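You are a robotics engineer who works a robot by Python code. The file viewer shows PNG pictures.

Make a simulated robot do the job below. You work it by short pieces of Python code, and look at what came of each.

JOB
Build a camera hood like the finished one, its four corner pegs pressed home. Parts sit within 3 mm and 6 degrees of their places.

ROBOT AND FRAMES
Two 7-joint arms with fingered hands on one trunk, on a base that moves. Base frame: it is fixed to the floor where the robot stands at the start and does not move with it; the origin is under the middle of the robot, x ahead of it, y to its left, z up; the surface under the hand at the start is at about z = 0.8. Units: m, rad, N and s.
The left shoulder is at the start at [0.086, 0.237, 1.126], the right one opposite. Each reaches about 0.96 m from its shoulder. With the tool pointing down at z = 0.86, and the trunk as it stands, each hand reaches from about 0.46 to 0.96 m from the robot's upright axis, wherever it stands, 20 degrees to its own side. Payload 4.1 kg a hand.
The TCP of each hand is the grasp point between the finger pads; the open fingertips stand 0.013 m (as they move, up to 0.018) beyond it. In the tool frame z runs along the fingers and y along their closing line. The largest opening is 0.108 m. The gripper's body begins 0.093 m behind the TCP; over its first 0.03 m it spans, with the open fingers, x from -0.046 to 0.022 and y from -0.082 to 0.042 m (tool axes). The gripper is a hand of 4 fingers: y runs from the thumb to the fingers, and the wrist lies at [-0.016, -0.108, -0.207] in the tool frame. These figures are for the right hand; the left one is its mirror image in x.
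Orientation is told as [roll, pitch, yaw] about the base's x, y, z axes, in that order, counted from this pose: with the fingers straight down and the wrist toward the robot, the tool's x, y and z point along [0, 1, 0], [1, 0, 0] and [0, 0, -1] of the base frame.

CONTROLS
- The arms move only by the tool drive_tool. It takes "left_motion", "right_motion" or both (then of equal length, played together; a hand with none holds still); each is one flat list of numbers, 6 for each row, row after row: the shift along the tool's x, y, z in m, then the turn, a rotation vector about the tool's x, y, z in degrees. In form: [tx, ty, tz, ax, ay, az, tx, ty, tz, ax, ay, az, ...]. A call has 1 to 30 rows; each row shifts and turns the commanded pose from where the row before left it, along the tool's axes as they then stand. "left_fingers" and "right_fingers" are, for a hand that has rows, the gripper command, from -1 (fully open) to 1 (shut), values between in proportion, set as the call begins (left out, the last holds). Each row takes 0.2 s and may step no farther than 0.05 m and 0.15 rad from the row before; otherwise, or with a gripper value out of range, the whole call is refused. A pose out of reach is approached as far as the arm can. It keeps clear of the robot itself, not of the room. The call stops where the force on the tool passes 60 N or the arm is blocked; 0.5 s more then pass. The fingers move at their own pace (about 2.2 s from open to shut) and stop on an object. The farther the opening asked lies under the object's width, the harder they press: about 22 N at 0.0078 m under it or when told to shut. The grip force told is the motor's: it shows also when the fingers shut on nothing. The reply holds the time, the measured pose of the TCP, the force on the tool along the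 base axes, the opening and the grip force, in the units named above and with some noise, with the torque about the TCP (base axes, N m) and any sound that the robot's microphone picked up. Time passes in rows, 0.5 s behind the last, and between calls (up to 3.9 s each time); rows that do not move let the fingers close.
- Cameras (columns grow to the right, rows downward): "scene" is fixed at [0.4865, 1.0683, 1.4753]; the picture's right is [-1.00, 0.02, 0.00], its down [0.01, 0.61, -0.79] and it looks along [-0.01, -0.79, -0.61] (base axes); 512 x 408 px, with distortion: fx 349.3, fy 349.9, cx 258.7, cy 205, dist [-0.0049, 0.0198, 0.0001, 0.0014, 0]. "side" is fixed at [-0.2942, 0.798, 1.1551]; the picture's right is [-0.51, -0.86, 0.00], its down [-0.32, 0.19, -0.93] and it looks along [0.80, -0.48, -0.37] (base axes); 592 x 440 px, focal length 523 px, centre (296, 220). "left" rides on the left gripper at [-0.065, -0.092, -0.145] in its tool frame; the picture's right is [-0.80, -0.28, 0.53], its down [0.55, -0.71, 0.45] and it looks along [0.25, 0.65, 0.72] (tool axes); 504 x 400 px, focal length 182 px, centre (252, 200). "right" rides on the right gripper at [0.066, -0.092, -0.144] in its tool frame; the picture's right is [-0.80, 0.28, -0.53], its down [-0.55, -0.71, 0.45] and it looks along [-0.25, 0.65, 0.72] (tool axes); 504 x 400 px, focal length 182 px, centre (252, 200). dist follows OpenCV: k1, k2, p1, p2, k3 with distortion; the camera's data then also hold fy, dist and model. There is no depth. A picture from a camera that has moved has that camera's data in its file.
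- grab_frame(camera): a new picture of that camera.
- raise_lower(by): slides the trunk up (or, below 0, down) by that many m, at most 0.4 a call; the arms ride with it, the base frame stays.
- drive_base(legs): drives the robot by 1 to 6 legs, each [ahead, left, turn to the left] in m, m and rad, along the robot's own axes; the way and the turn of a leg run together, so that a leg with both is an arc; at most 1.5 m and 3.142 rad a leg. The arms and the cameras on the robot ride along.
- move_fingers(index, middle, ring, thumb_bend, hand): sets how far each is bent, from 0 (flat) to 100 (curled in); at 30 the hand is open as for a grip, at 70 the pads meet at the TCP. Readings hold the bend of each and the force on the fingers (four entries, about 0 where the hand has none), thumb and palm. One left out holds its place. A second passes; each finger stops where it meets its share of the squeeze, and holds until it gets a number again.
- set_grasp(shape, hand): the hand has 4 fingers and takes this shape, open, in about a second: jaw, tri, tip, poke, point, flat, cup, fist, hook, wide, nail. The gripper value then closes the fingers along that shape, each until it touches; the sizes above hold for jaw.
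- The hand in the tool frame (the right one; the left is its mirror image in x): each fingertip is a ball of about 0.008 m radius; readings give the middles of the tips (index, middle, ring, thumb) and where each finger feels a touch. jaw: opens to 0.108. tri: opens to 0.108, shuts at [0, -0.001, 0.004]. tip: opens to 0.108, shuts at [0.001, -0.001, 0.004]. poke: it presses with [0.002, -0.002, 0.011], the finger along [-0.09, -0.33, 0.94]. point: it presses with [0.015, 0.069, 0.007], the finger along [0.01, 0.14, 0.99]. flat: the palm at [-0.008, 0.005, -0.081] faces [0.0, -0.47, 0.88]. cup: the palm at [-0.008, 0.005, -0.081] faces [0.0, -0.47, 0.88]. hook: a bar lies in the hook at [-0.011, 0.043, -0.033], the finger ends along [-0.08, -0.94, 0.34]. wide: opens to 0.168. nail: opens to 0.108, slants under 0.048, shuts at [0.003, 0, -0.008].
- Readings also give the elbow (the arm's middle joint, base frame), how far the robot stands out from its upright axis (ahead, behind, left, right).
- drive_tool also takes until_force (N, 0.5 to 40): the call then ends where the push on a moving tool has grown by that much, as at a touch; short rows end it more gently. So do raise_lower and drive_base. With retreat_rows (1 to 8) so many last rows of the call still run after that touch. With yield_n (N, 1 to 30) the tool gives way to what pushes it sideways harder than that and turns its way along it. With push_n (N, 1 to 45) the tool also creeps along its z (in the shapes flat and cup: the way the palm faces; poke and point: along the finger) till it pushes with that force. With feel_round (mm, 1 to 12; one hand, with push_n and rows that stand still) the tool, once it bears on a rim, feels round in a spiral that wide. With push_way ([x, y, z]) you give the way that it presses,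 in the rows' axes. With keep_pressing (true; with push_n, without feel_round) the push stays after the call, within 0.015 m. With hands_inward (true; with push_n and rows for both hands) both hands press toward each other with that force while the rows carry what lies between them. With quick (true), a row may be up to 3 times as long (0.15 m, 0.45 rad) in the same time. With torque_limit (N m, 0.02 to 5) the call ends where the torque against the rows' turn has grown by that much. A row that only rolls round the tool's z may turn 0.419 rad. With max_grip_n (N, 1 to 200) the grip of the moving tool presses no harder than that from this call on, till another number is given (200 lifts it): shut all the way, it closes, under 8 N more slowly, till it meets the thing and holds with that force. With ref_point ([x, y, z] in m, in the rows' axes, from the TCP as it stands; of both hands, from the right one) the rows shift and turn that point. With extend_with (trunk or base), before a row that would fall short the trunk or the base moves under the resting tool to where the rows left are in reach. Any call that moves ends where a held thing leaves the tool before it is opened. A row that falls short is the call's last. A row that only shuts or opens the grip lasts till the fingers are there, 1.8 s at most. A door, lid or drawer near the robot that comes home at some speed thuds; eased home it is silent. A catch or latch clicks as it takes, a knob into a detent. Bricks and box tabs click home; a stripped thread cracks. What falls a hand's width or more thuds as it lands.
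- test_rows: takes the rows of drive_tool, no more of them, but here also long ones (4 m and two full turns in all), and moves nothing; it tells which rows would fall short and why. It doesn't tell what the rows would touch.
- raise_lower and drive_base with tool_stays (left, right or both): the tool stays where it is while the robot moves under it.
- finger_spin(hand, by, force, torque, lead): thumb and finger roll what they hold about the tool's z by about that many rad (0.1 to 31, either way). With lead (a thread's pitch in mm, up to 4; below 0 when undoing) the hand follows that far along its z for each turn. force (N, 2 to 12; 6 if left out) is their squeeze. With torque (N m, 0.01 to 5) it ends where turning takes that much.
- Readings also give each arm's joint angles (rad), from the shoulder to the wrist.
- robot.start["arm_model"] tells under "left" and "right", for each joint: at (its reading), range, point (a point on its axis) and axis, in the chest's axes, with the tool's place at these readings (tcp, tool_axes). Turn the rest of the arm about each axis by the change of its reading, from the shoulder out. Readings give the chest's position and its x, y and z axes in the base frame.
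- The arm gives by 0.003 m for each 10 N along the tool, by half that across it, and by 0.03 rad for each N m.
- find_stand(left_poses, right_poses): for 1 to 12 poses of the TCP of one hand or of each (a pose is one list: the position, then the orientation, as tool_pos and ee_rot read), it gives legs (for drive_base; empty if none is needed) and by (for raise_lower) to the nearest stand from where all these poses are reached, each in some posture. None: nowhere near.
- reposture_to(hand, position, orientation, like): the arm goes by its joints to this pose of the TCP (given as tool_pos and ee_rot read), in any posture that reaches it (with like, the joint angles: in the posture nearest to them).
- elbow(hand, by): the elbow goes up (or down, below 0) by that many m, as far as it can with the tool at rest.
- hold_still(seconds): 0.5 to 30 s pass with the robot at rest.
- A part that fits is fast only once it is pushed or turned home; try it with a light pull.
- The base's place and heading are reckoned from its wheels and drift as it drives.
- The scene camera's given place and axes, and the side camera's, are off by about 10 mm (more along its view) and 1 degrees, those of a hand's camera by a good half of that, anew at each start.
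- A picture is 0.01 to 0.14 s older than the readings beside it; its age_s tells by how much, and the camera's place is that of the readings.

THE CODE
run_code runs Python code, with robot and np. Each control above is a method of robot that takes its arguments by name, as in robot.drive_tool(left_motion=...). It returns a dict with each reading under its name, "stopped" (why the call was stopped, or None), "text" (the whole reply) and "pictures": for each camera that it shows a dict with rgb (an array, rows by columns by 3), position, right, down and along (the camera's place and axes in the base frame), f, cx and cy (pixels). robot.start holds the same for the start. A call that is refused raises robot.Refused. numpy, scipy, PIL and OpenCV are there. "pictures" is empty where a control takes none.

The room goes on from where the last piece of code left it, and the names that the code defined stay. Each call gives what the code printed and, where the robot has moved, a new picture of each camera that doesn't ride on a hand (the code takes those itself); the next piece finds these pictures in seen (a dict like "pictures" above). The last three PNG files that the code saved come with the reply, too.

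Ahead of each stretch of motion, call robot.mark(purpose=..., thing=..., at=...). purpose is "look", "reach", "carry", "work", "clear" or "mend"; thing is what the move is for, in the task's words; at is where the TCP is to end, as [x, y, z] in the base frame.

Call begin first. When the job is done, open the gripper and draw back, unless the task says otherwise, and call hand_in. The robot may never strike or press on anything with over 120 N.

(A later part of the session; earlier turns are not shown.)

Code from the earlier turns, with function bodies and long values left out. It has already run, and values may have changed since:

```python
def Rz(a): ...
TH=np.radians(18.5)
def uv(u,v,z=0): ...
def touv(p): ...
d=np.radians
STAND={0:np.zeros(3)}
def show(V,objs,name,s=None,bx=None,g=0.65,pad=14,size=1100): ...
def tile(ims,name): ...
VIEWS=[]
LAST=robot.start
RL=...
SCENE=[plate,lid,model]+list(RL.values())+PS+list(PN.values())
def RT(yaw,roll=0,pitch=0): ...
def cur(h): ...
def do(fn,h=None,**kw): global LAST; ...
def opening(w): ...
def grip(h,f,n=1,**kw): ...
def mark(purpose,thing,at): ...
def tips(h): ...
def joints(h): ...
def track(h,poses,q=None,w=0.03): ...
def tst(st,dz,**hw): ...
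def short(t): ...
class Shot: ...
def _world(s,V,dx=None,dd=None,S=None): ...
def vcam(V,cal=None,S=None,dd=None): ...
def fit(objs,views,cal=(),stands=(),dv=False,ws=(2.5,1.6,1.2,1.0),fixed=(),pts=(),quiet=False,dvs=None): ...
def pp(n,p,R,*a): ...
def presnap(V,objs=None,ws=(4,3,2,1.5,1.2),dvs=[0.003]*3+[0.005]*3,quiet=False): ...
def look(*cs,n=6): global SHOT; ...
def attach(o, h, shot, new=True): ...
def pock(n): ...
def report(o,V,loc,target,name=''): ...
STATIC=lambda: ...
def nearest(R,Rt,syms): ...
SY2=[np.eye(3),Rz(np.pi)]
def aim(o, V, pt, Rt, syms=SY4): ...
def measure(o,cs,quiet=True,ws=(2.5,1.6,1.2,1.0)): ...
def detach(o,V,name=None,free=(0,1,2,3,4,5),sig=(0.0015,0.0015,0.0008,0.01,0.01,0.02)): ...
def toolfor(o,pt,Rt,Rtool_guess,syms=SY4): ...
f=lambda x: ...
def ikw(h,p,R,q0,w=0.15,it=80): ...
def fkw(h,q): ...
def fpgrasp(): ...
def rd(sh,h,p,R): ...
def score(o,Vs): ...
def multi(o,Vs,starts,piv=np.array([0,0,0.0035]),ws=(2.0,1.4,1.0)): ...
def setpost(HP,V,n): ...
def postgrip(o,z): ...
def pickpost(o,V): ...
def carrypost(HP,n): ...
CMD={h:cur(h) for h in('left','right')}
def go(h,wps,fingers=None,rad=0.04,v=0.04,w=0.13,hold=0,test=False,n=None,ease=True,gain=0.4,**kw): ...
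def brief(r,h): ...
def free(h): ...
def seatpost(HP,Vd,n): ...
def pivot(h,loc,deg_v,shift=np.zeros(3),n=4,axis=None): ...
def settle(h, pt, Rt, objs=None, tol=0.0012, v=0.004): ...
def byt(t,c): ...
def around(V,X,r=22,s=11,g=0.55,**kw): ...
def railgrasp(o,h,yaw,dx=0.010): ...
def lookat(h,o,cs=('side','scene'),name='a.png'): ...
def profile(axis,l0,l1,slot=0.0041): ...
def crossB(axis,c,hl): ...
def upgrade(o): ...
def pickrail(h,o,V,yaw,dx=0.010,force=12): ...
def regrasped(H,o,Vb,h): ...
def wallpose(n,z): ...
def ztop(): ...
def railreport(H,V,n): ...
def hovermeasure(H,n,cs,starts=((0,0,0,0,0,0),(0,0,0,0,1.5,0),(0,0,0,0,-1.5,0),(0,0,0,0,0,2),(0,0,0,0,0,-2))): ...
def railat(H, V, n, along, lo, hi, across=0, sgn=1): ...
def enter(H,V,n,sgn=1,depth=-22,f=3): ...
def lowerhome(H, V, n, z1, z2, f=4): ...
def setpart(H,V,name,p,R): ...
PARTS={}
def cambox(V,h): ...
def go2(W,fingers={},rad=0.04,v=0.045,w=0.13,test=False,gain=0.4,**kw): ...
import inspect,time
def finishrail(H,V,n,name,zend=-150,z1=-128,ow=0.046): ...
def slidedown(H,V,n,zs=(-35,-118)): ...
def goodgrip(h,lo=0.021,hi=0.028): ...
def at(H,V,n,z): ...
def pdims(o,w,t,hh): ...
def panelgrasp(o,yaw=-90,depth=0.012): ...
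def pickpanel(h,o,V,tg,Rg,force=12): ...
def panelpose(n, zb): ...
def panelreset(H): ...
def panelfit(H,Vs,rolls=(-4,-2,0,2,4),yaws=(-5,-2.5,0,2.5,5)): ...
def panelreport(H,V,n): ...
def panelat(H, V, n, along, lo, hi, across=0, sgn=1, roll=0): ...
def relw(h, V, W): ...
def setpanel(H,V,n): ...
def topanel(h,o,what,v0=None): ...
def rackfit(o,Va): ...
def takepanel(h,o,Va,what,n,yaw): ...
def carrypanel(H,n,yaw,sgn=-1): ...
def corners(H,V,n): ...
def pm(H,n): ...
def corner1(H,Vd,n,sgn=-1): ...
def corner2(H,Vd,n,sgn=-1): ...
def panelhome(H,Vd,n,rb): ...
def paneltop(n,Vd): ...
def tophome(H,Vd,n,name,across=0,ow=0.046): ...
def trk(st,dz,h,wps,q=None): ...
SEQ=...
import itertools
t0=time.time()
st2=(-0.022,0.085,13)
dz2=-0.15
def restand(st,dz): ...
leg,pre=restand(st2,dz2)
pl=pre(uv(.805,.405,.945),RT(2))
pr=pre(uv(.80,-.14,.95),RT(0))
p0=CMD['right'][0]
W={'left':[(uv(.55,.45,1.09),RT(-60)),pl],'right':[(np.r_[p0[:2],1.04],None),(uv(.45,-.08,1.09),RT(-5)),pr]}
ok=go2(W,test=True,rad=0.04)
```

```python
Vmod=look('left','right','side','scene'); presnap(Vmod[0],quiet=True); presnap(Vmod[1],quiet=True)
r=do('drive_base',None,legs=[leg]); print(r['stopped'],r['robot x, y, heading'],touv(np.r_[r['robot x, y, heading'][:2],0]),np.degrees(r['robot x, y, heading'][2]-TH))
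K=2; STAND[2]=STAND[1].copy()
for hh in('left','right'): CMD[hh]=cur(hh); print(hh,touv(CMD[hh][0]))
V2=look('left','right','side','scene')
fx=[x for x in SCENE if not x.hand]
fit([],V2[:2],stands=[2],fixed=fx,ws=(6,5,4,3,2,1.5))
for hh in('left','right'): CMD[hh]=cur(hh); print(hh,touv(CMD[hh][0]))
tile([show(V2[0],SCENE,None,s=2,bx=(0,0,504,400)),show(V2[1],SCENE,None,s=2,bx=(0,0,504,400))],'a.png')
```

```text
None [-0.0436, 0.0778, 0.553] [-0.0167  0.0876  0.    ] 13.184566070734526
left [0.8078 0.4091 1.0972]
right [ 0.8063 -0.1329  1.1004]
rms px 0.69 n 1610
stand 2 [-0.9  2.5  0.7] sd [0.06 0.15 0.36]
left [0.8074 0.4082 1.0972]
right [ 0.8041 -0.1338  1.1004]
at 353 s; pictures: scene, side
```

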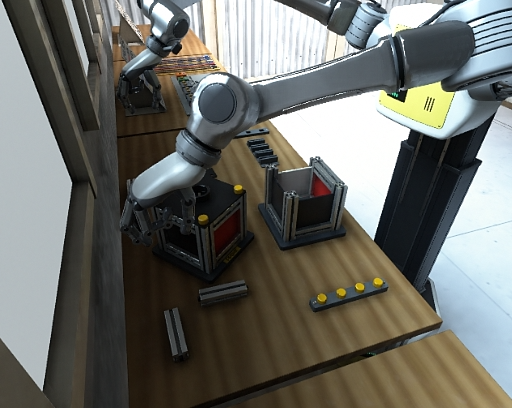

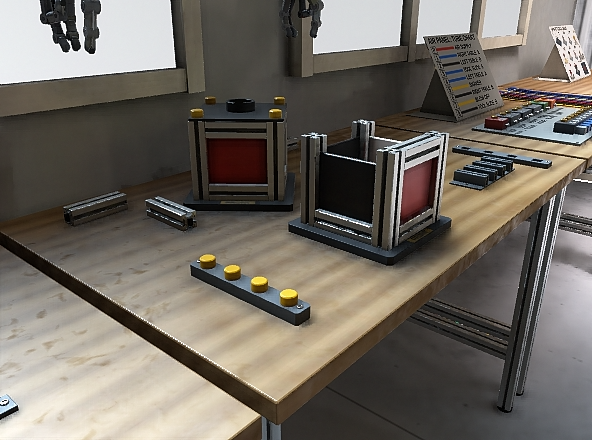

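```python
r=do('raise_lower',None,by=dz2); print(r['stopped'])
for hh in('left','right'): CMD[hh]=cur(hh); print(hh,touv(CMD[hh][0])); joints(hh)
V3=look('left','right','side','scene')
fit([],V2[:2]+V3[:2],stands=[2],fixed=fx,ws=(4,3,2,1.5))
for hh in('left','right'): CMD[hh]=cur(hh)
presnap(V3[0]); presnap(V3[1])
show(V3[0],SCENE,'a.png',s=2,bx=(0,0,504,400)); show(V3[1],SCENE,'b.png',s=2,bx=(0,0,504,400))
```

```text
None
left [0.8066 0.4067 0.9496]
left q [ 1.81   0.623 -1.922  1.108  1.689 -0.695  0.738] marg [1.16 1.02 0.64 1.07 1.17 1.31 2.26] elbow [0.359 0.478 1.225] chest [-0.0382, 0.0768, 1.0961] [-0.0437, 0.0776, 0.553]
right [ 0.8016 -0.1361  0.9522]
right q [ 1.758  1.272 -1.881  1.312 -1.546  0.813 -2.445] marg [1.21 1.29 0.68 1.2  1.32 1.19 0.56] elbow [ 0.42  -0.332  1.245] chest [-0.0382, 0.0768, 1.0961] [-0.0437, 0.0776, 0.553]
rms px 0.72 n 3322
stand 2 [-0.7  2.3  0.6] sd [0.05 0.09 0.22]
rms px 0.63 n 1096
 dl 355.8 left [ 0.3 -0.7 -1.7] [-0.9 -3.6 -1.1] sd [0.2 0.4 0.6 3.2 2.3 0.8]
rms px 0.37 n 711
 dl 355.8 right [0.5 0.7 0.2] [2.  4.3 4.9] sd [0.4 0.3 0.3 1.8 2.3 0.7]
at 356 s; pictures: scene, side, a.png, b.png
```

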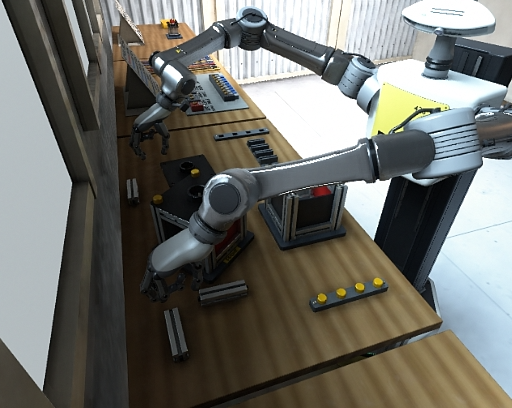

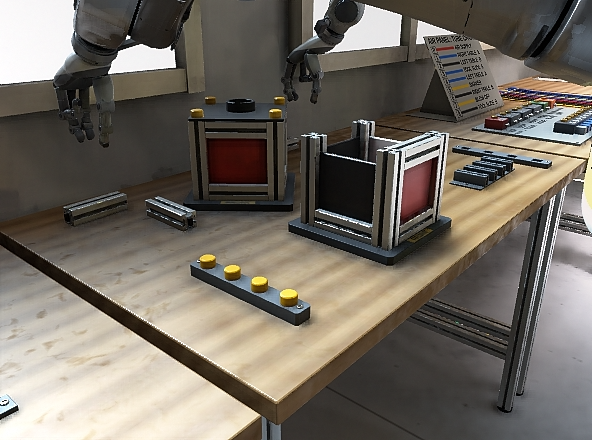

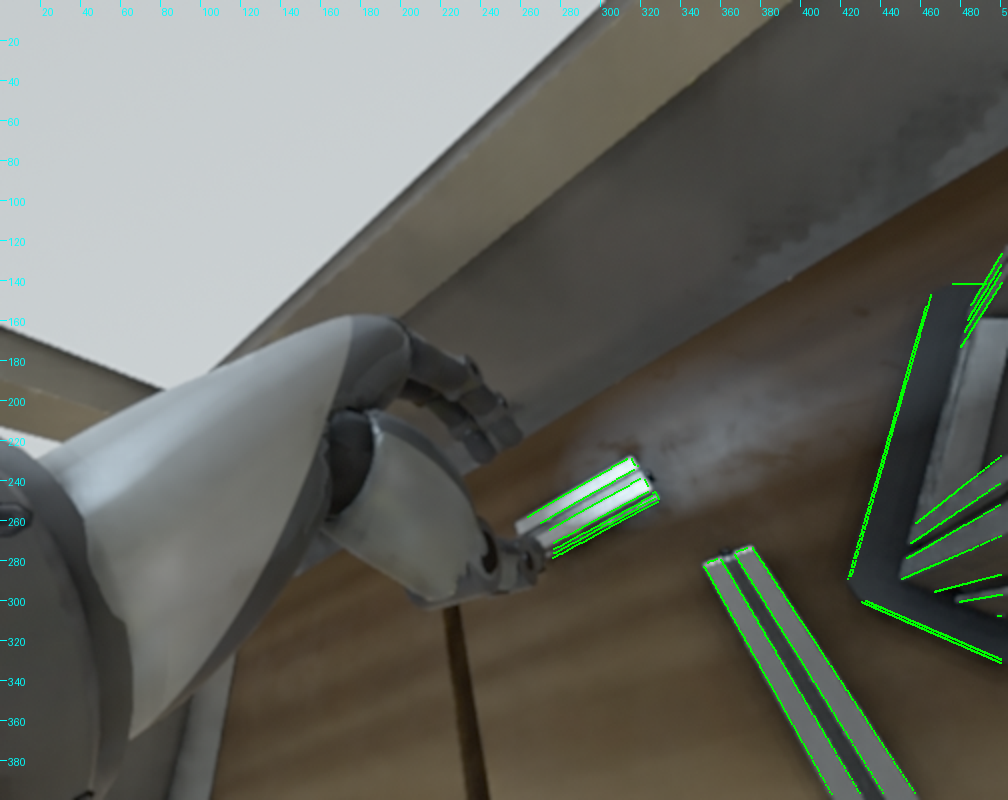

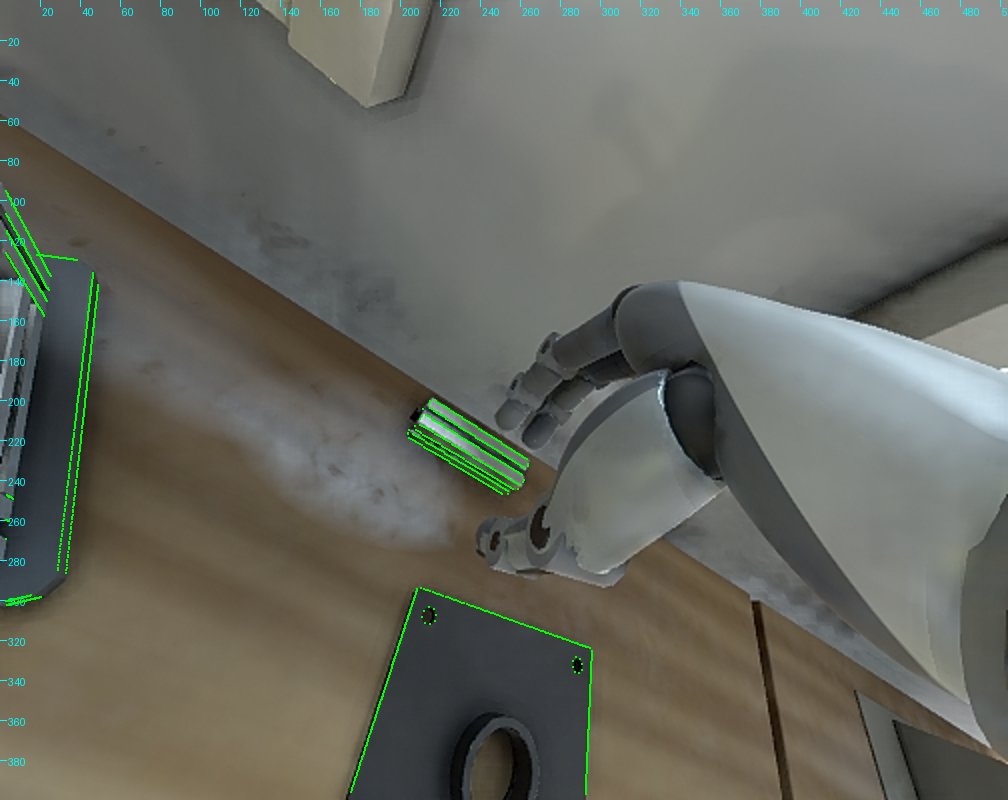

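```python
h='left'; o=RL['R1']; tg,Rg=railgrasp(o,h,0); t,R=rd(V3[0]['shot'],h,tg,Rg)
W=[(t+[0,0,0.06],R),(t+[0,0,0.028],R)]
if go(h,W+[(t,None)],test=True,rad=0.02):
    r=go(h,W,fingers=opening(0.047),v=0.035,rad=0.02); joints(h)
    Va=lookat(h,o)
```

```text
t358.0 left uvz [826.5 403.4 855.4] rpy [0.   0.11 2.39] F [-0.8  0.3  0.3] T [0.   0.04 0.01] open 44.7 grip 0.0
   lag [-0.6 -0.4 -1.8] [-0.06 -0.09 -0.08]
left q [ 1.658  0.492 -1.923  0.922  1.655 -0.618  0.712] marg [1.31 0.89 0.64 0.89 1.21 1.39 2.29] elbow [0.381 0.449 1.153] chest [-0.0371, 0.0769, 1.0969] [-0.0437, 0.0776, 0.553]
rms px 0.42 n 3757
R1      uvz [827.3 413.  815. ] rpy [ 0.    0.   91.96] sd [0.17 0.22 0.17 3.89]
 dl 358.0 left [1.9 0.3 0.9] [-0.2  0.1  0.4] sd [0.2 0.1 0.5 1.4 1.5 1.2]
at 358 s; pictures: scene, side, a.png
```

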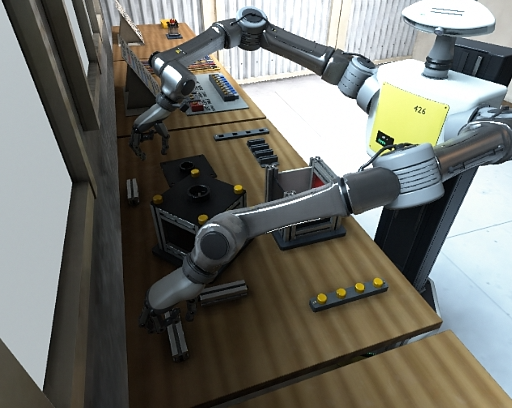

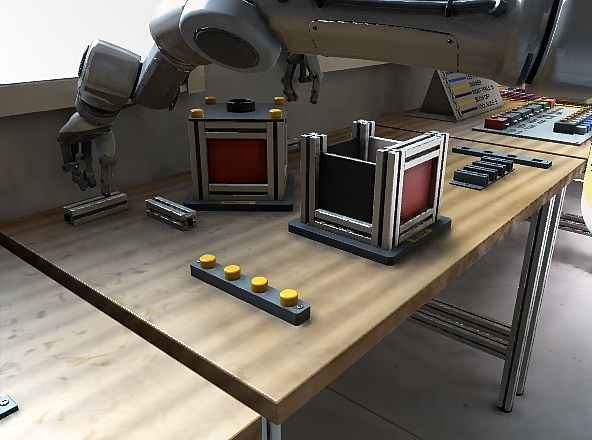

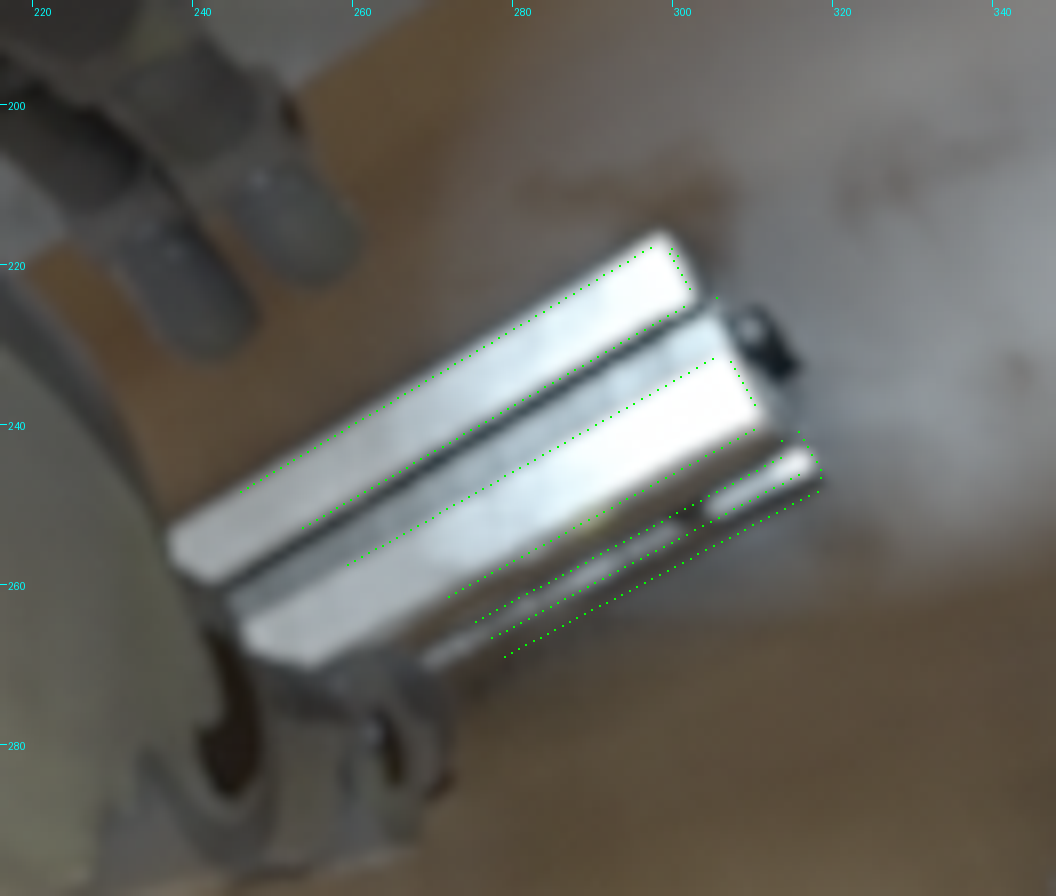

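```python
H=pickrail(h,o,Va[0],0)
regrasped(H,o,[VIEWS[-1]],h); show(VIEWS[-1],[H],'c.png',pad=25)
n='back'
c,Rw=wallpose(n,ztop()+0.026); t,Rt=toolfor(H,c,Rw,RT(0),SY2)
p0=CMD[h][0]
W=[(p0+[0,0,0.09],None),(uv(.68,.39,1.04),None),(uv(.53,.27,1.045),Rt),(t+[0,0,0.038],Rt),(t,Rt)]
tb,_=toolfor(H,*wallpose(n,ztop()-0.015),RT(0),SY2); ok=go(h,W+[(tb,None)],test=True,rad=0.04); print(ok,goodgrip(h))
if ok and goodgrip(h):
    mark('carry','back top rail',tb)
    go(h,W,v=0.04,rad=0.04); joints(h)
    Vd=hovermeasure(H,n,(h,'side','scene')); railreport(H,Vd[0],n); paneltop(n,Vd)
```

```text
t359.3 left uvz [827.  402.1 826.5] rpy [-0.    0.17  1.99] F [ 0.3 -0.2 -0.7] T [-0.01  0.01 -0.01] open 44.7 grip 0.0
   lag [ 1.8 -0.6 -0.1] [-0.02  0.18  0.06]
true err [-1.2  0.7  3.3]
t360.0 left uvz [823.9 402.5 829.8] rpy [0.11 0.17 1.88] F [-0.7  0.5  0.1] T [-0.03  0.03  0.  ] open 44.7 grip 0.0
   lag [-0.8 -0.6 -0.1] [ 0.1   0.11 -0.08]
t361.7 left uvz [824.  402.8 829.9] rpy [-0.    0.17  1.99] F [-0.2  0.4 -0.4] T [0.   0.01 0.02] open 23.6 grip 11.9
[[-10.0, 21.4, 5.1], [9.1, 21.1, 4.3], [26.9, -6.9, -66.2], [1.3, -20.5, 2.8]] [5.4, 6.1, 0.0, 0.0, 11.3, 0.1] [60.0, 60.0, 99.0, 62.0]
[[-0.0099, 0.0158, 0.0047], [0.0091, 0.0157, 0.0037], None, [0.0001, -0.0144, 0.0032]]
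rms px 0.65 n 99
R1 in hand [10.   2.1 13.9] sd [ 0.24  0.54  0.93 13.46 13.47 10.48]
scores [np.float64(23.6), np.float64(34.4), np.float64(44.8), np.float64(22.3), np.float64(19.9), np.float64(28.3), np.float64(20.3), np.float64(21.9), np.float64(19.9)]
in hand [ 9.6 -2.  14.2] turned [-0.33  0.06  0.53]
True True
t366.5 left uvz [ 489.2  130.  1005.3] rpy [-0.29  0.57  1.07] F [ 0.6 -0.1 -0.1] T [-0.02  0.02  0.  ] open 24.0 grip 11.9
   lag [-2.2 -0.7 -0.1] [-0.22  0.08  0.02]
left q [ 2.276  0.67  -1.878  2.292  1.239 -0.99   2.023] marg [0.69 1.07 0.69 0.22 1.62 1.02 0.98] elbow [0.287 0.431 1.385] chest [-0.0375, 0.0754, 1.0979] [-0.0437, 0.0776, 0.553]
scores [np.float64(124.3), np.float64(113.5), np.float64(124.6), np.float64(107.3), np.float64(124.5)]
in hand [ 9.4 -1.1 14.6] turned [ 0.67 -1.85  0.06]
rms px 0.46 n 6027
R1 in hand [ 9.4 -1.1 14.6] sd [0.18 0.17 0.24 8.95 4.68 3.93]
 dl 366.5 left [ 0.9 -1.2  0.5] [2.  2.  1.1] sd [0.1 0.1 0.2 0.7 0.6 0.5]
back ends (along,across,up) mm: [-2.   0.4 12.7] [-2.1  0.5  9.1] roll 1.0
panel top ends [[0.0, 0.3, -24.7], [-0.0, -0.3, -24.7]]
at 367 s; pictures: scene, side, c.png, a.png, b.png
```

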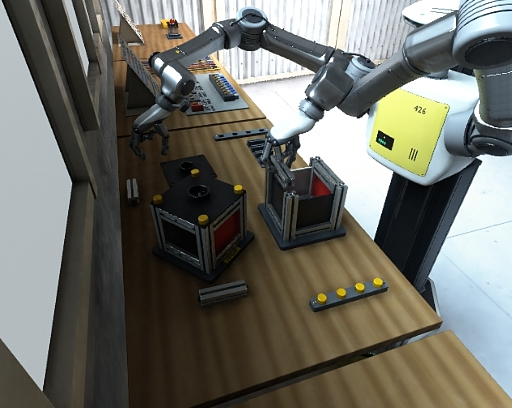

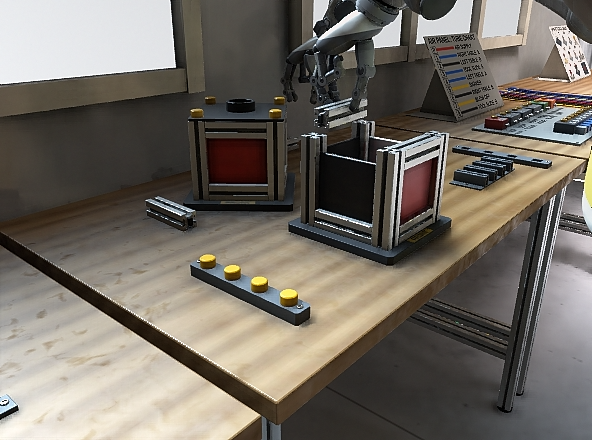

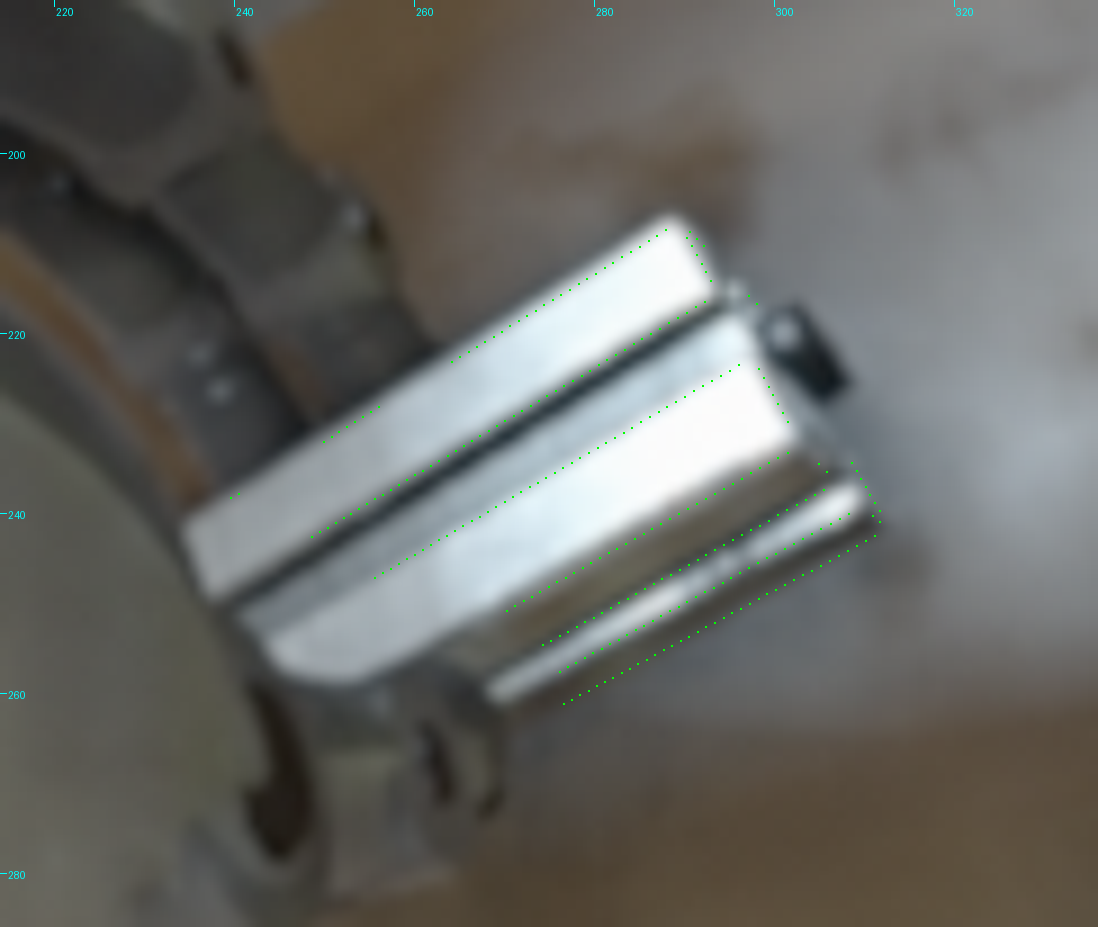

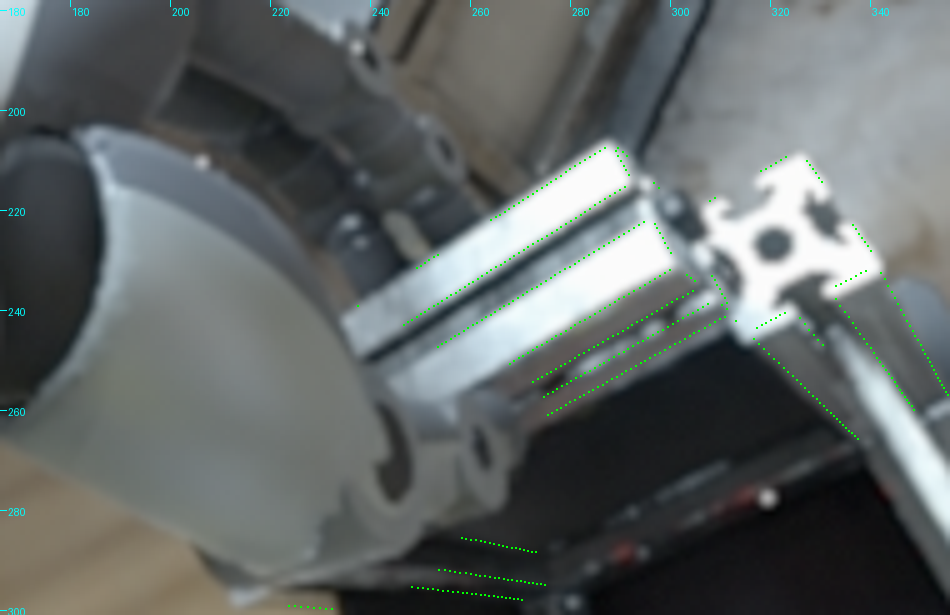

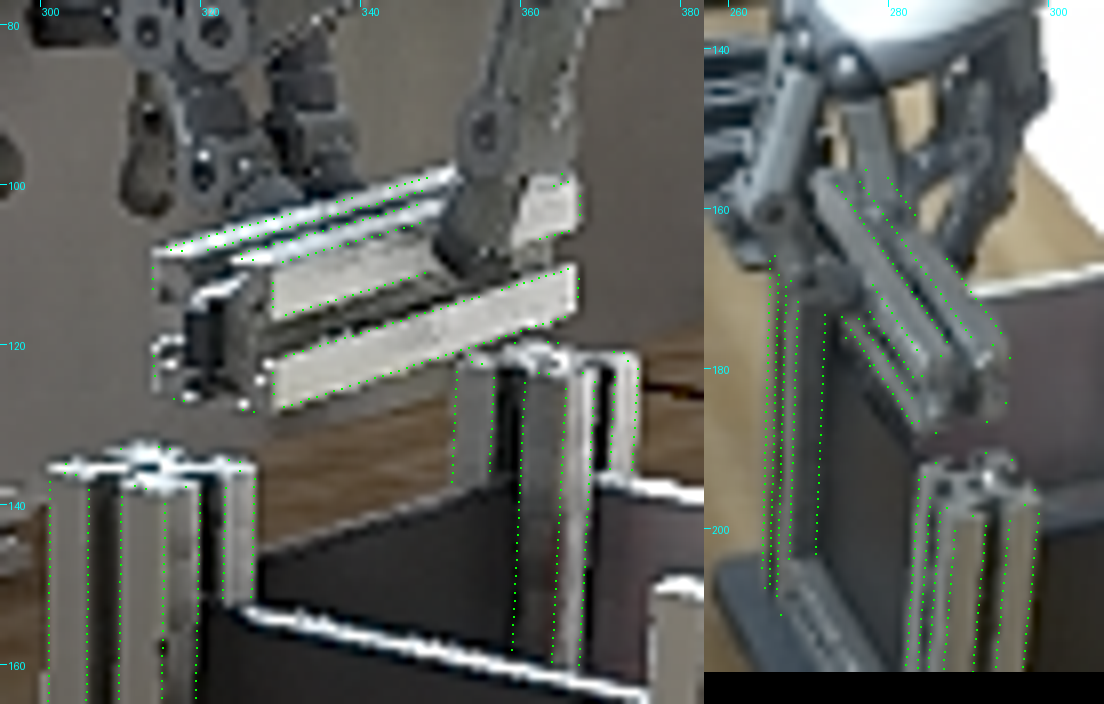

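```python
r=enter(H,Vd[0],n,depth=-18); print(r['stopped'])
Vd=hovermeasure(H,n,(h,'side','scene'),starts=None); railreport(H,Vd[0],n); tips(h)
if not r['stopped'] and at(H,Vd[0],n,-18)<0.0035:
    Vd,dz=tophome(H,Vd,n,'back top rail')
```

```text
t370.2 left uvz [489.7 129.8 975.4] rpy [ 1.72 -0.57  1.07] F [ 0.5  0.3 -1.1] T [ 0.   -0.02 -0.02] open 24.0 grip 12.1
   lag [ 0.3 -1.7 -0.7] [ 0.12 -0.16  0.03]
None
rms px 0.45 n 6032
R1 in hand [ 9.  -1.8 14.5] sd [0.21 0.19 0.24 9.75 5.7  4.49]
 dl 370.2 left [0.7 0.9 0.9] [0.9 2.3 0. ] sd [0.1 0.1 0.2 0.7 0.6 0.4]
back ends (along,across,up) mm: [  0.    0.5 -17.8] [  0.    0.6 -18.4] roll 1.4
[[-10.6, 21.1, 3.8], [10.1, 20.6, 3.3], [26.5, -5.3, -71.7], [1.3, -20.5, 2.8]] [5.4, 5.6, 0.0, 0.1, 10.9, 0.1] [60.0, 60.0, 100.0, 62.0]
t372.5 left uvz [491.1 131.6 963.1] rpy [ 1.78 -1.95  1.02] F [-0.  -0.4  0.2] T [-0.02  0.01  0.02] open 24.0 grip 12.2
   > stopped in row 8 (left hand): the force on the tool changed by as much as was asked; the commanded pose now lies on the row's line, as far along as the tool got
   lag [1.4 0.9 0. ] [-0.15 -0.06 -0.01]
stopped in row 8 (left hand): the force on the tool changed by as much as was asked; the commanded pose now lies on the row's line, as far along as the tool got
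rms px 0.48 n 6043
R1 in hand [ 9.6 -2.  14. ] sd [0.23 0.2  0.24 9.19 6.04 4.78]
 dl 372.5 left [ 0.6 -0.6 -0.1] [0.7 0.  0.7] sd [0.1 0.1 0.2 0.7 0.5 0.4]
back ends (along,across,up) mm: [  0.9  -0.6 -30.9] [  0.9  -1.2 -31.2] roll 0.4
[[-10.6, 21.1, 3.8], [10.1, 20.6, 3.3], [26.5, -5.3, -71.7], [1.3, -20.5, 2.8]] [5.3, 5.5, 0.0, 0.0, 11.2, 0.0] [60.0, 60.0, 100.0, 62.0]
top over the post tops -1.0
at 373 s; pictures: scene, side, a.png, b.png
```

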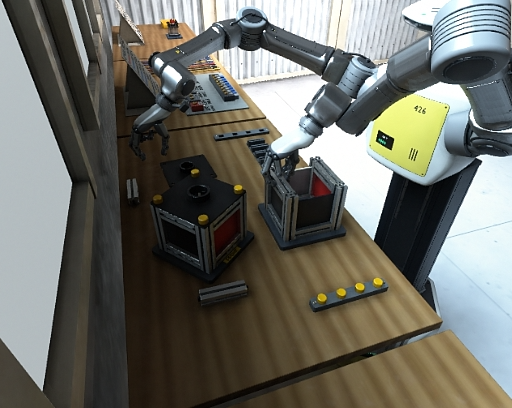

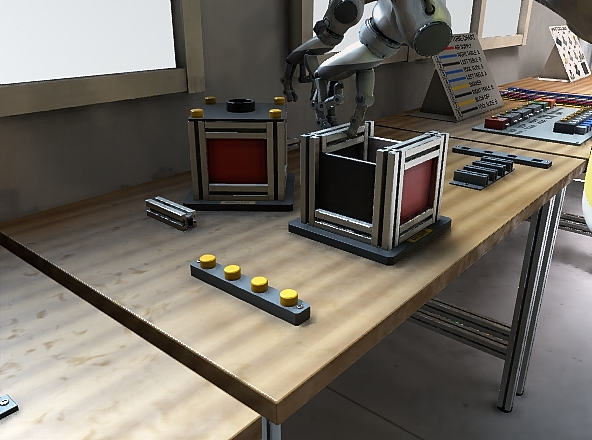

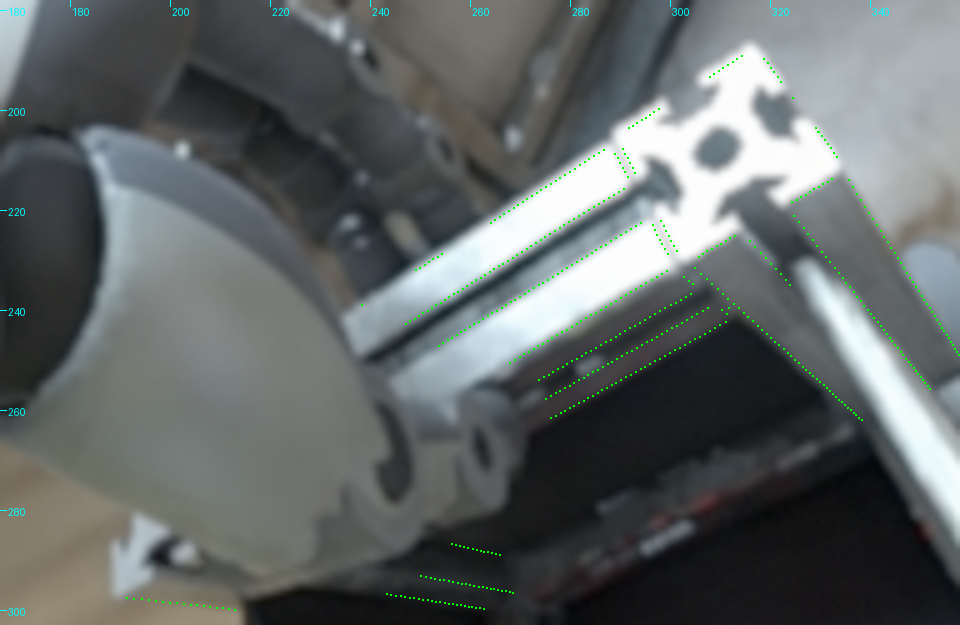

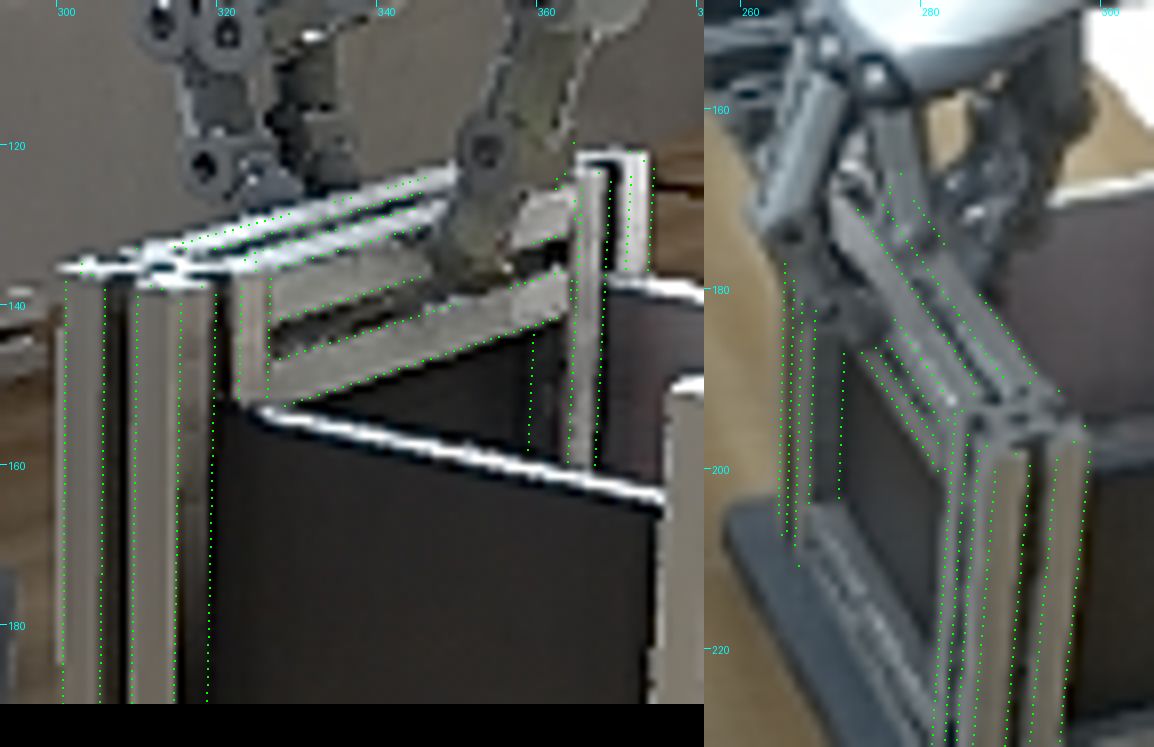

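```python
mark('clear','back top rail',CMD[h][0]+[0,0,0.08]); grip(h,opening(0.046)); tips(h)
if free(h):
    PARTS['back_t']=setpart(H,Vd[0],'Rback_t',*wallpose(n,ztop()-0.016))
    o=RL['R3']; tg,Rg=railgrasp(o,h,-90,dx=0.013); p0=CMD[h][0]
    W=[(np.r_[p0[:2],1.04],None),(uv(.58,.32,1.045),RT(-65)),(tg+uv(-0.01,0.02,0.15),Rg),(tg+[0,0,0.07],Rg),(tg+[0,0,0.028],Rg)]
    if go(h,W+[(tg,None)],test=True,rad=0.03):
        mark('reach','right top rail',tg)
        r=go(h,W,v=0.04,rad=0.03); print(r['stopped']); joints(h)
        Va=lookat(h,o); show(Va[0],SCENE,'b.png',s=3,bx=(100,0,504,400))
```

```text
t374.8 left uvz [489.6 131.2 962.3] rpy [ 1.78 -1.95  1.02] F [ 1.6 -0.3 -1. ] T [-0.03  0.01  0.01] open 45.0 grip 0.2
[[-10.1, 30.9, 3.7], [10.3, 31.3, 4.6], [26.5, -7.1, -59.7], [2.3, -31.4, 3.1]] [0.0, 0.0, 0.0, 0.0, 0.0, 0.0] [53.0, 53.0, 95.0, 54.0]
t378.9 left uvz [693.5 342.8 853.8] rpy [ -0.11  -0.11 -91.57] F [-1.1 -0.4  0.5] T [0.01 0.02 0.  ] open 45.0 grip 0.0
   lag [-0.3  1.4 -1.2] [-0.11  0.12  0.05]
None
left q [ 1.504  0.557 -1.351  0.855  2.267 -1.325 -1.339] marg [1.46 0.96 1.21 0.82 0.6  0.68 1.66] elbow [0.371 0.488 1.121] chest [-0.0362, 0.076, 1.097] [-0.0437, 0.0776, 0.553]
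rms px 0.46 n 4450
R3      uvz [706.8 340.6 814.6] rpy [ 0.    0.   -2.07] sd [0.27 0.24 0.25 4.43]
 dl 378.9 left [-3.7  0.2  0.5] [-0.3 -2.4 -0.7] sd [0.2 0.2 0.2 1.  0.9 0.8]
at 379 s; pictures: scene, side, a.png, b.png
```

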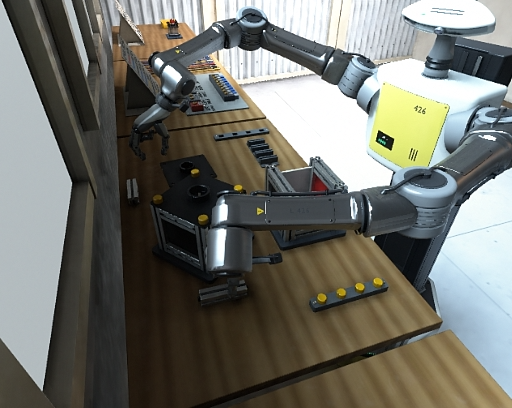

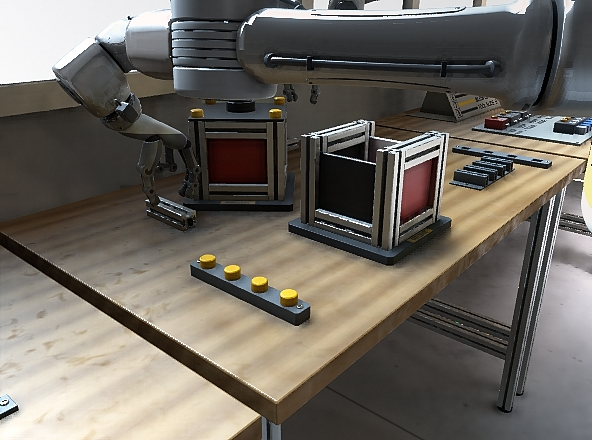

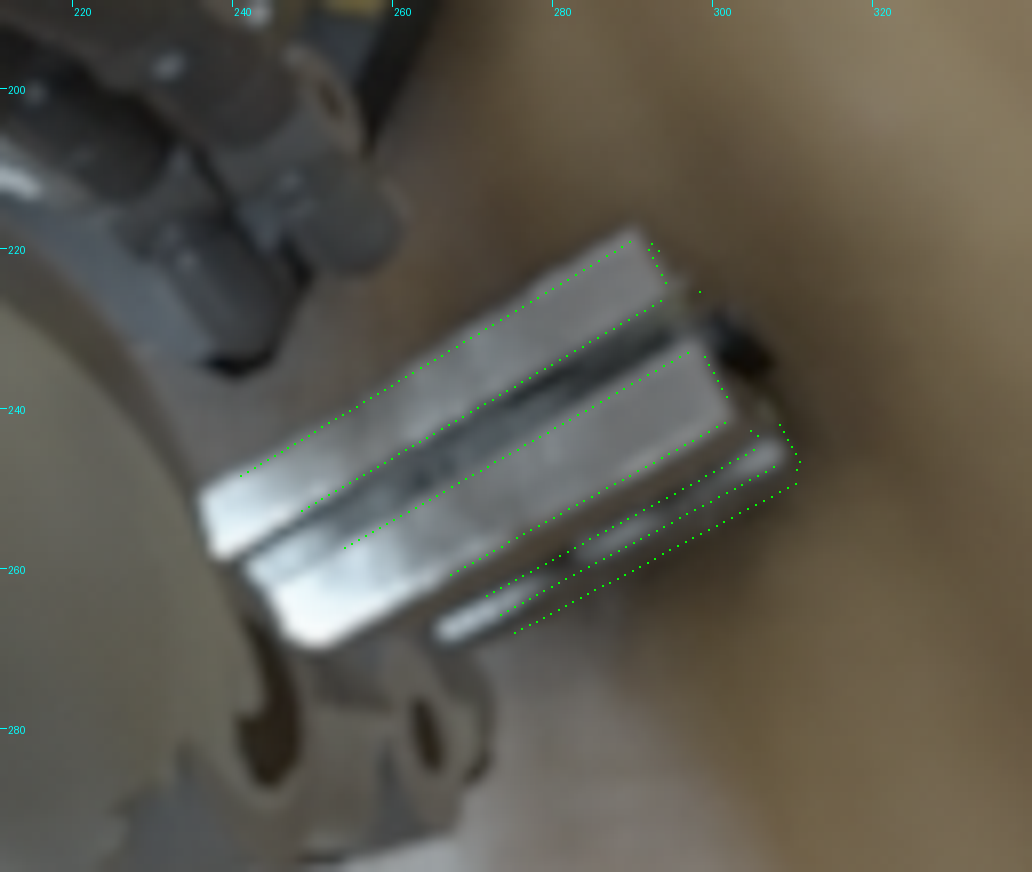

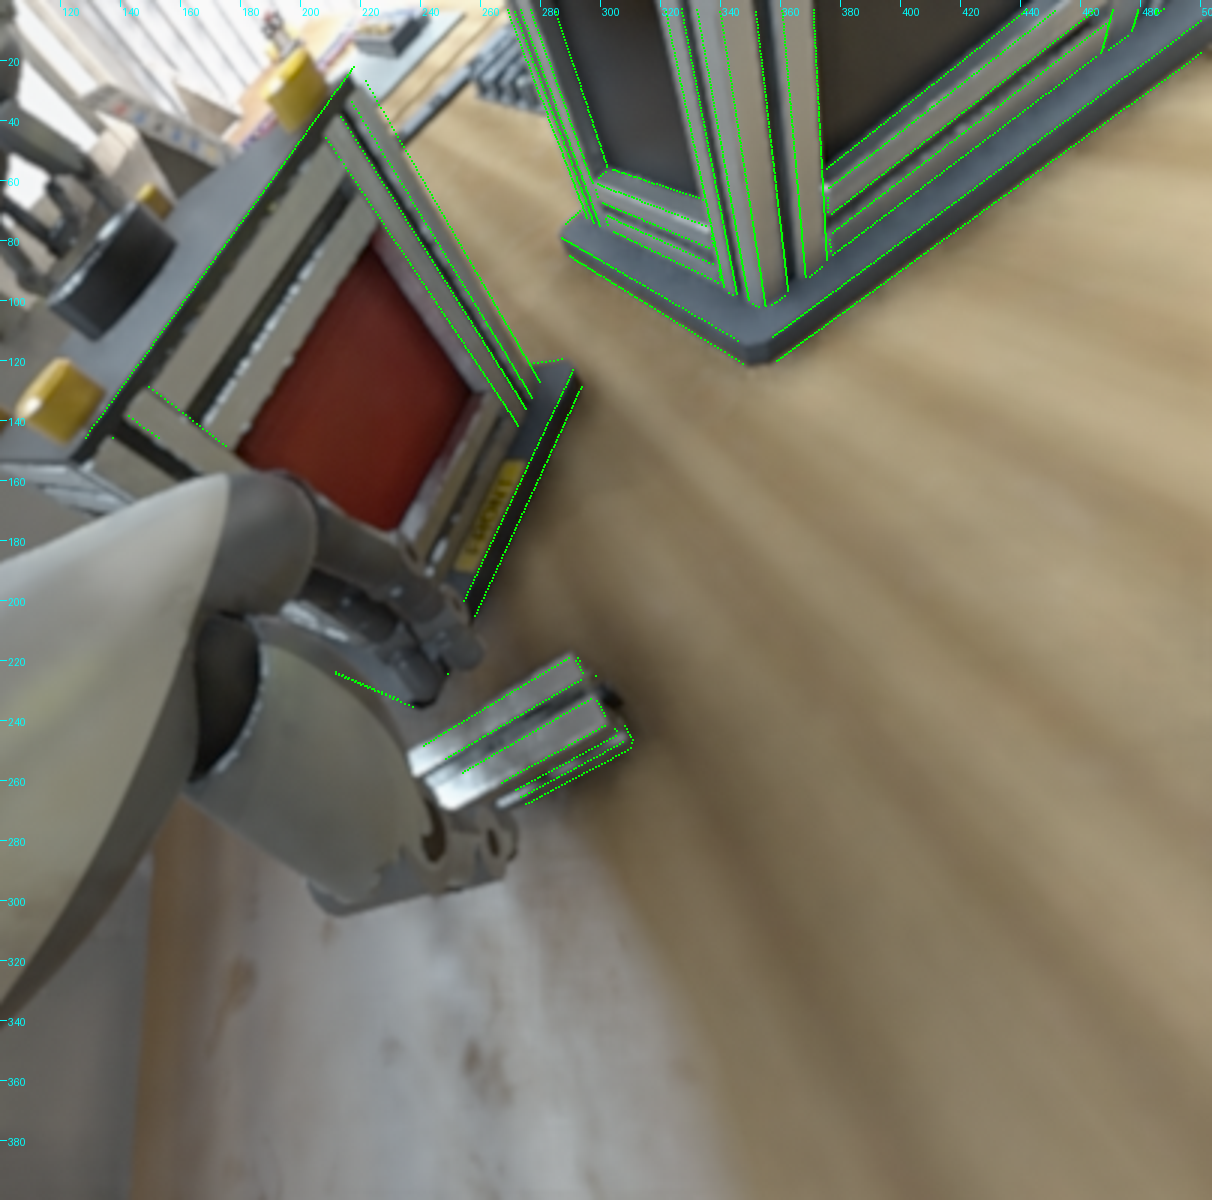

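```python
VmodB=Va
H=pickrail(h,o,Va[0],-90,dx=0.012)
regrasped(H,o,[VIEWS[-1]],h); show(VIEWS[-1],[H],'c.png',pad=25)
n='right'
c,Rw=wallpose(n,ztop()+0.026); t,Rt=toolfor(H,c,Rw,RT(-90),SY2)
p0=CMD[h][0]
W=[(p0+[0,0,0.04],None),(p0+uv(-0.04,0.02,0.14),None),(uv(.55,.29,1.045),Rt),(t+[0,0,0.038],Rt),(t,Rt)]
tb,_=toolfor(H,*wallpose(n,ztop()-0.015),RT(-90),SY2); ok=go(h,W+[(tb,None)],test=True,rad=0.03); print(ok,goodgrip(h))
if ok and goodgrip(h):
    mark('carry','right top rail',tb)
    go(h,W,v=0.04,rad=0.03); joints(h)
    Vd=hovermeasure(H,n,(h,'side','scene')); railreport(H,Vd[0],n); paneltop(n,Vd)
```

```text
t380.7 left uvz [699.3 342.2 827.6] rpy [ -0.17   0.   -91.92] F [0.6 0.2 0.5] T [-0.01  0.01 -0.03] open 45.0 grip 0.1
   lag [0.9 0.9 1. ] [-0.01  0.03  0.11]
true err [-0.6 -0.4 -0.6]
t382.0 left uvz [699.4 342.1 827.1] rpy [ -0.29   0.   -91.92] F [-0.3  0.   0. ] T [-0.02  0.02  0.04] open 26.6 grip 11.5
[[-8.7, 19.0, 4.4], [10.0, 20.2, 3.8], [26.9, -7.1, -62.0], [0.8, -22.2, 2.6]] [3.8, 4.1, 0.0, 0.0, 7.7, 0.0] [61.0, 61.0, 96.0, 59.0]
[[-0.0094, 0.014, 0.0039], [0.0099, 0.0135, 0.0041], None, [0.0015, -0.0164, 0.0034]]
rms px 0.65 n 101
R3 in hand [11.7  0.9 12.7] sd [ 0.27  0.58  0.95 16.02 12.69 11.91]
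scores [np.float64(29.7), np.float64(29.9), np.float64(39.3), np.float64(23.1), np.float64(25.3), np.float64(25.5), np.float64(21.9), np.float64(21.3), np.float64(25.7)]
in hand [11.6 -2.9 12.6] turned [-0.17  0.35  2.2 ]
True True
t386.7 left uvz [ 407.5   64.3 1003.1] rpy [ -0.4    0.29 -87.5 ] F [-0.4 -0.3 -0.2] T [0.   0.01 0.  ] open 25.6 grip 12.2
   lag [-0.6 -1.7 -0.8] [-0.   -0.02 -0.16]
left q [ 2.15   0.726 -1.667  2.208  2.091 -0.452 -0.07 ] marg [0.82 1.13 0.9  0.31 0.77 1.56 2.93] elbow [0.299 0.459 1.354] chest [-0.0381, 0.0753, 1.0958] [-0.0437, 0.0776, 0.553]
scores [np.float64(129.4), np.float64(120.6), np.float64(130.4), np.float64(127.1), np.float64(131.5)]
in hand [11.4 -4.1 11.6] turned [ 0.   -1.18 -2.04]
rms px 0.47 n 5819
R3 in hand [11.5 -3.8 12.2] sd [ 0.21  0.27  0.29 10.17  4.24  6.87]
 dl 386.7 left [-2.1 -1.4 -0.6] [ 0.8 -1.7  2.3] sd [0.1 0.2 0.2 1.1 0.9 0.6]
right ends (along,across,up) mm: [-2.8 -4.  11.1] [-2.9 -0.2  9. ] roll -0.1
panel top ends [[-0.0, -1.0, -25.0], [-0.0, -0.9, -25.0]]
at 387 s; pictures: scene, side, c.png, a.png, b.png
```

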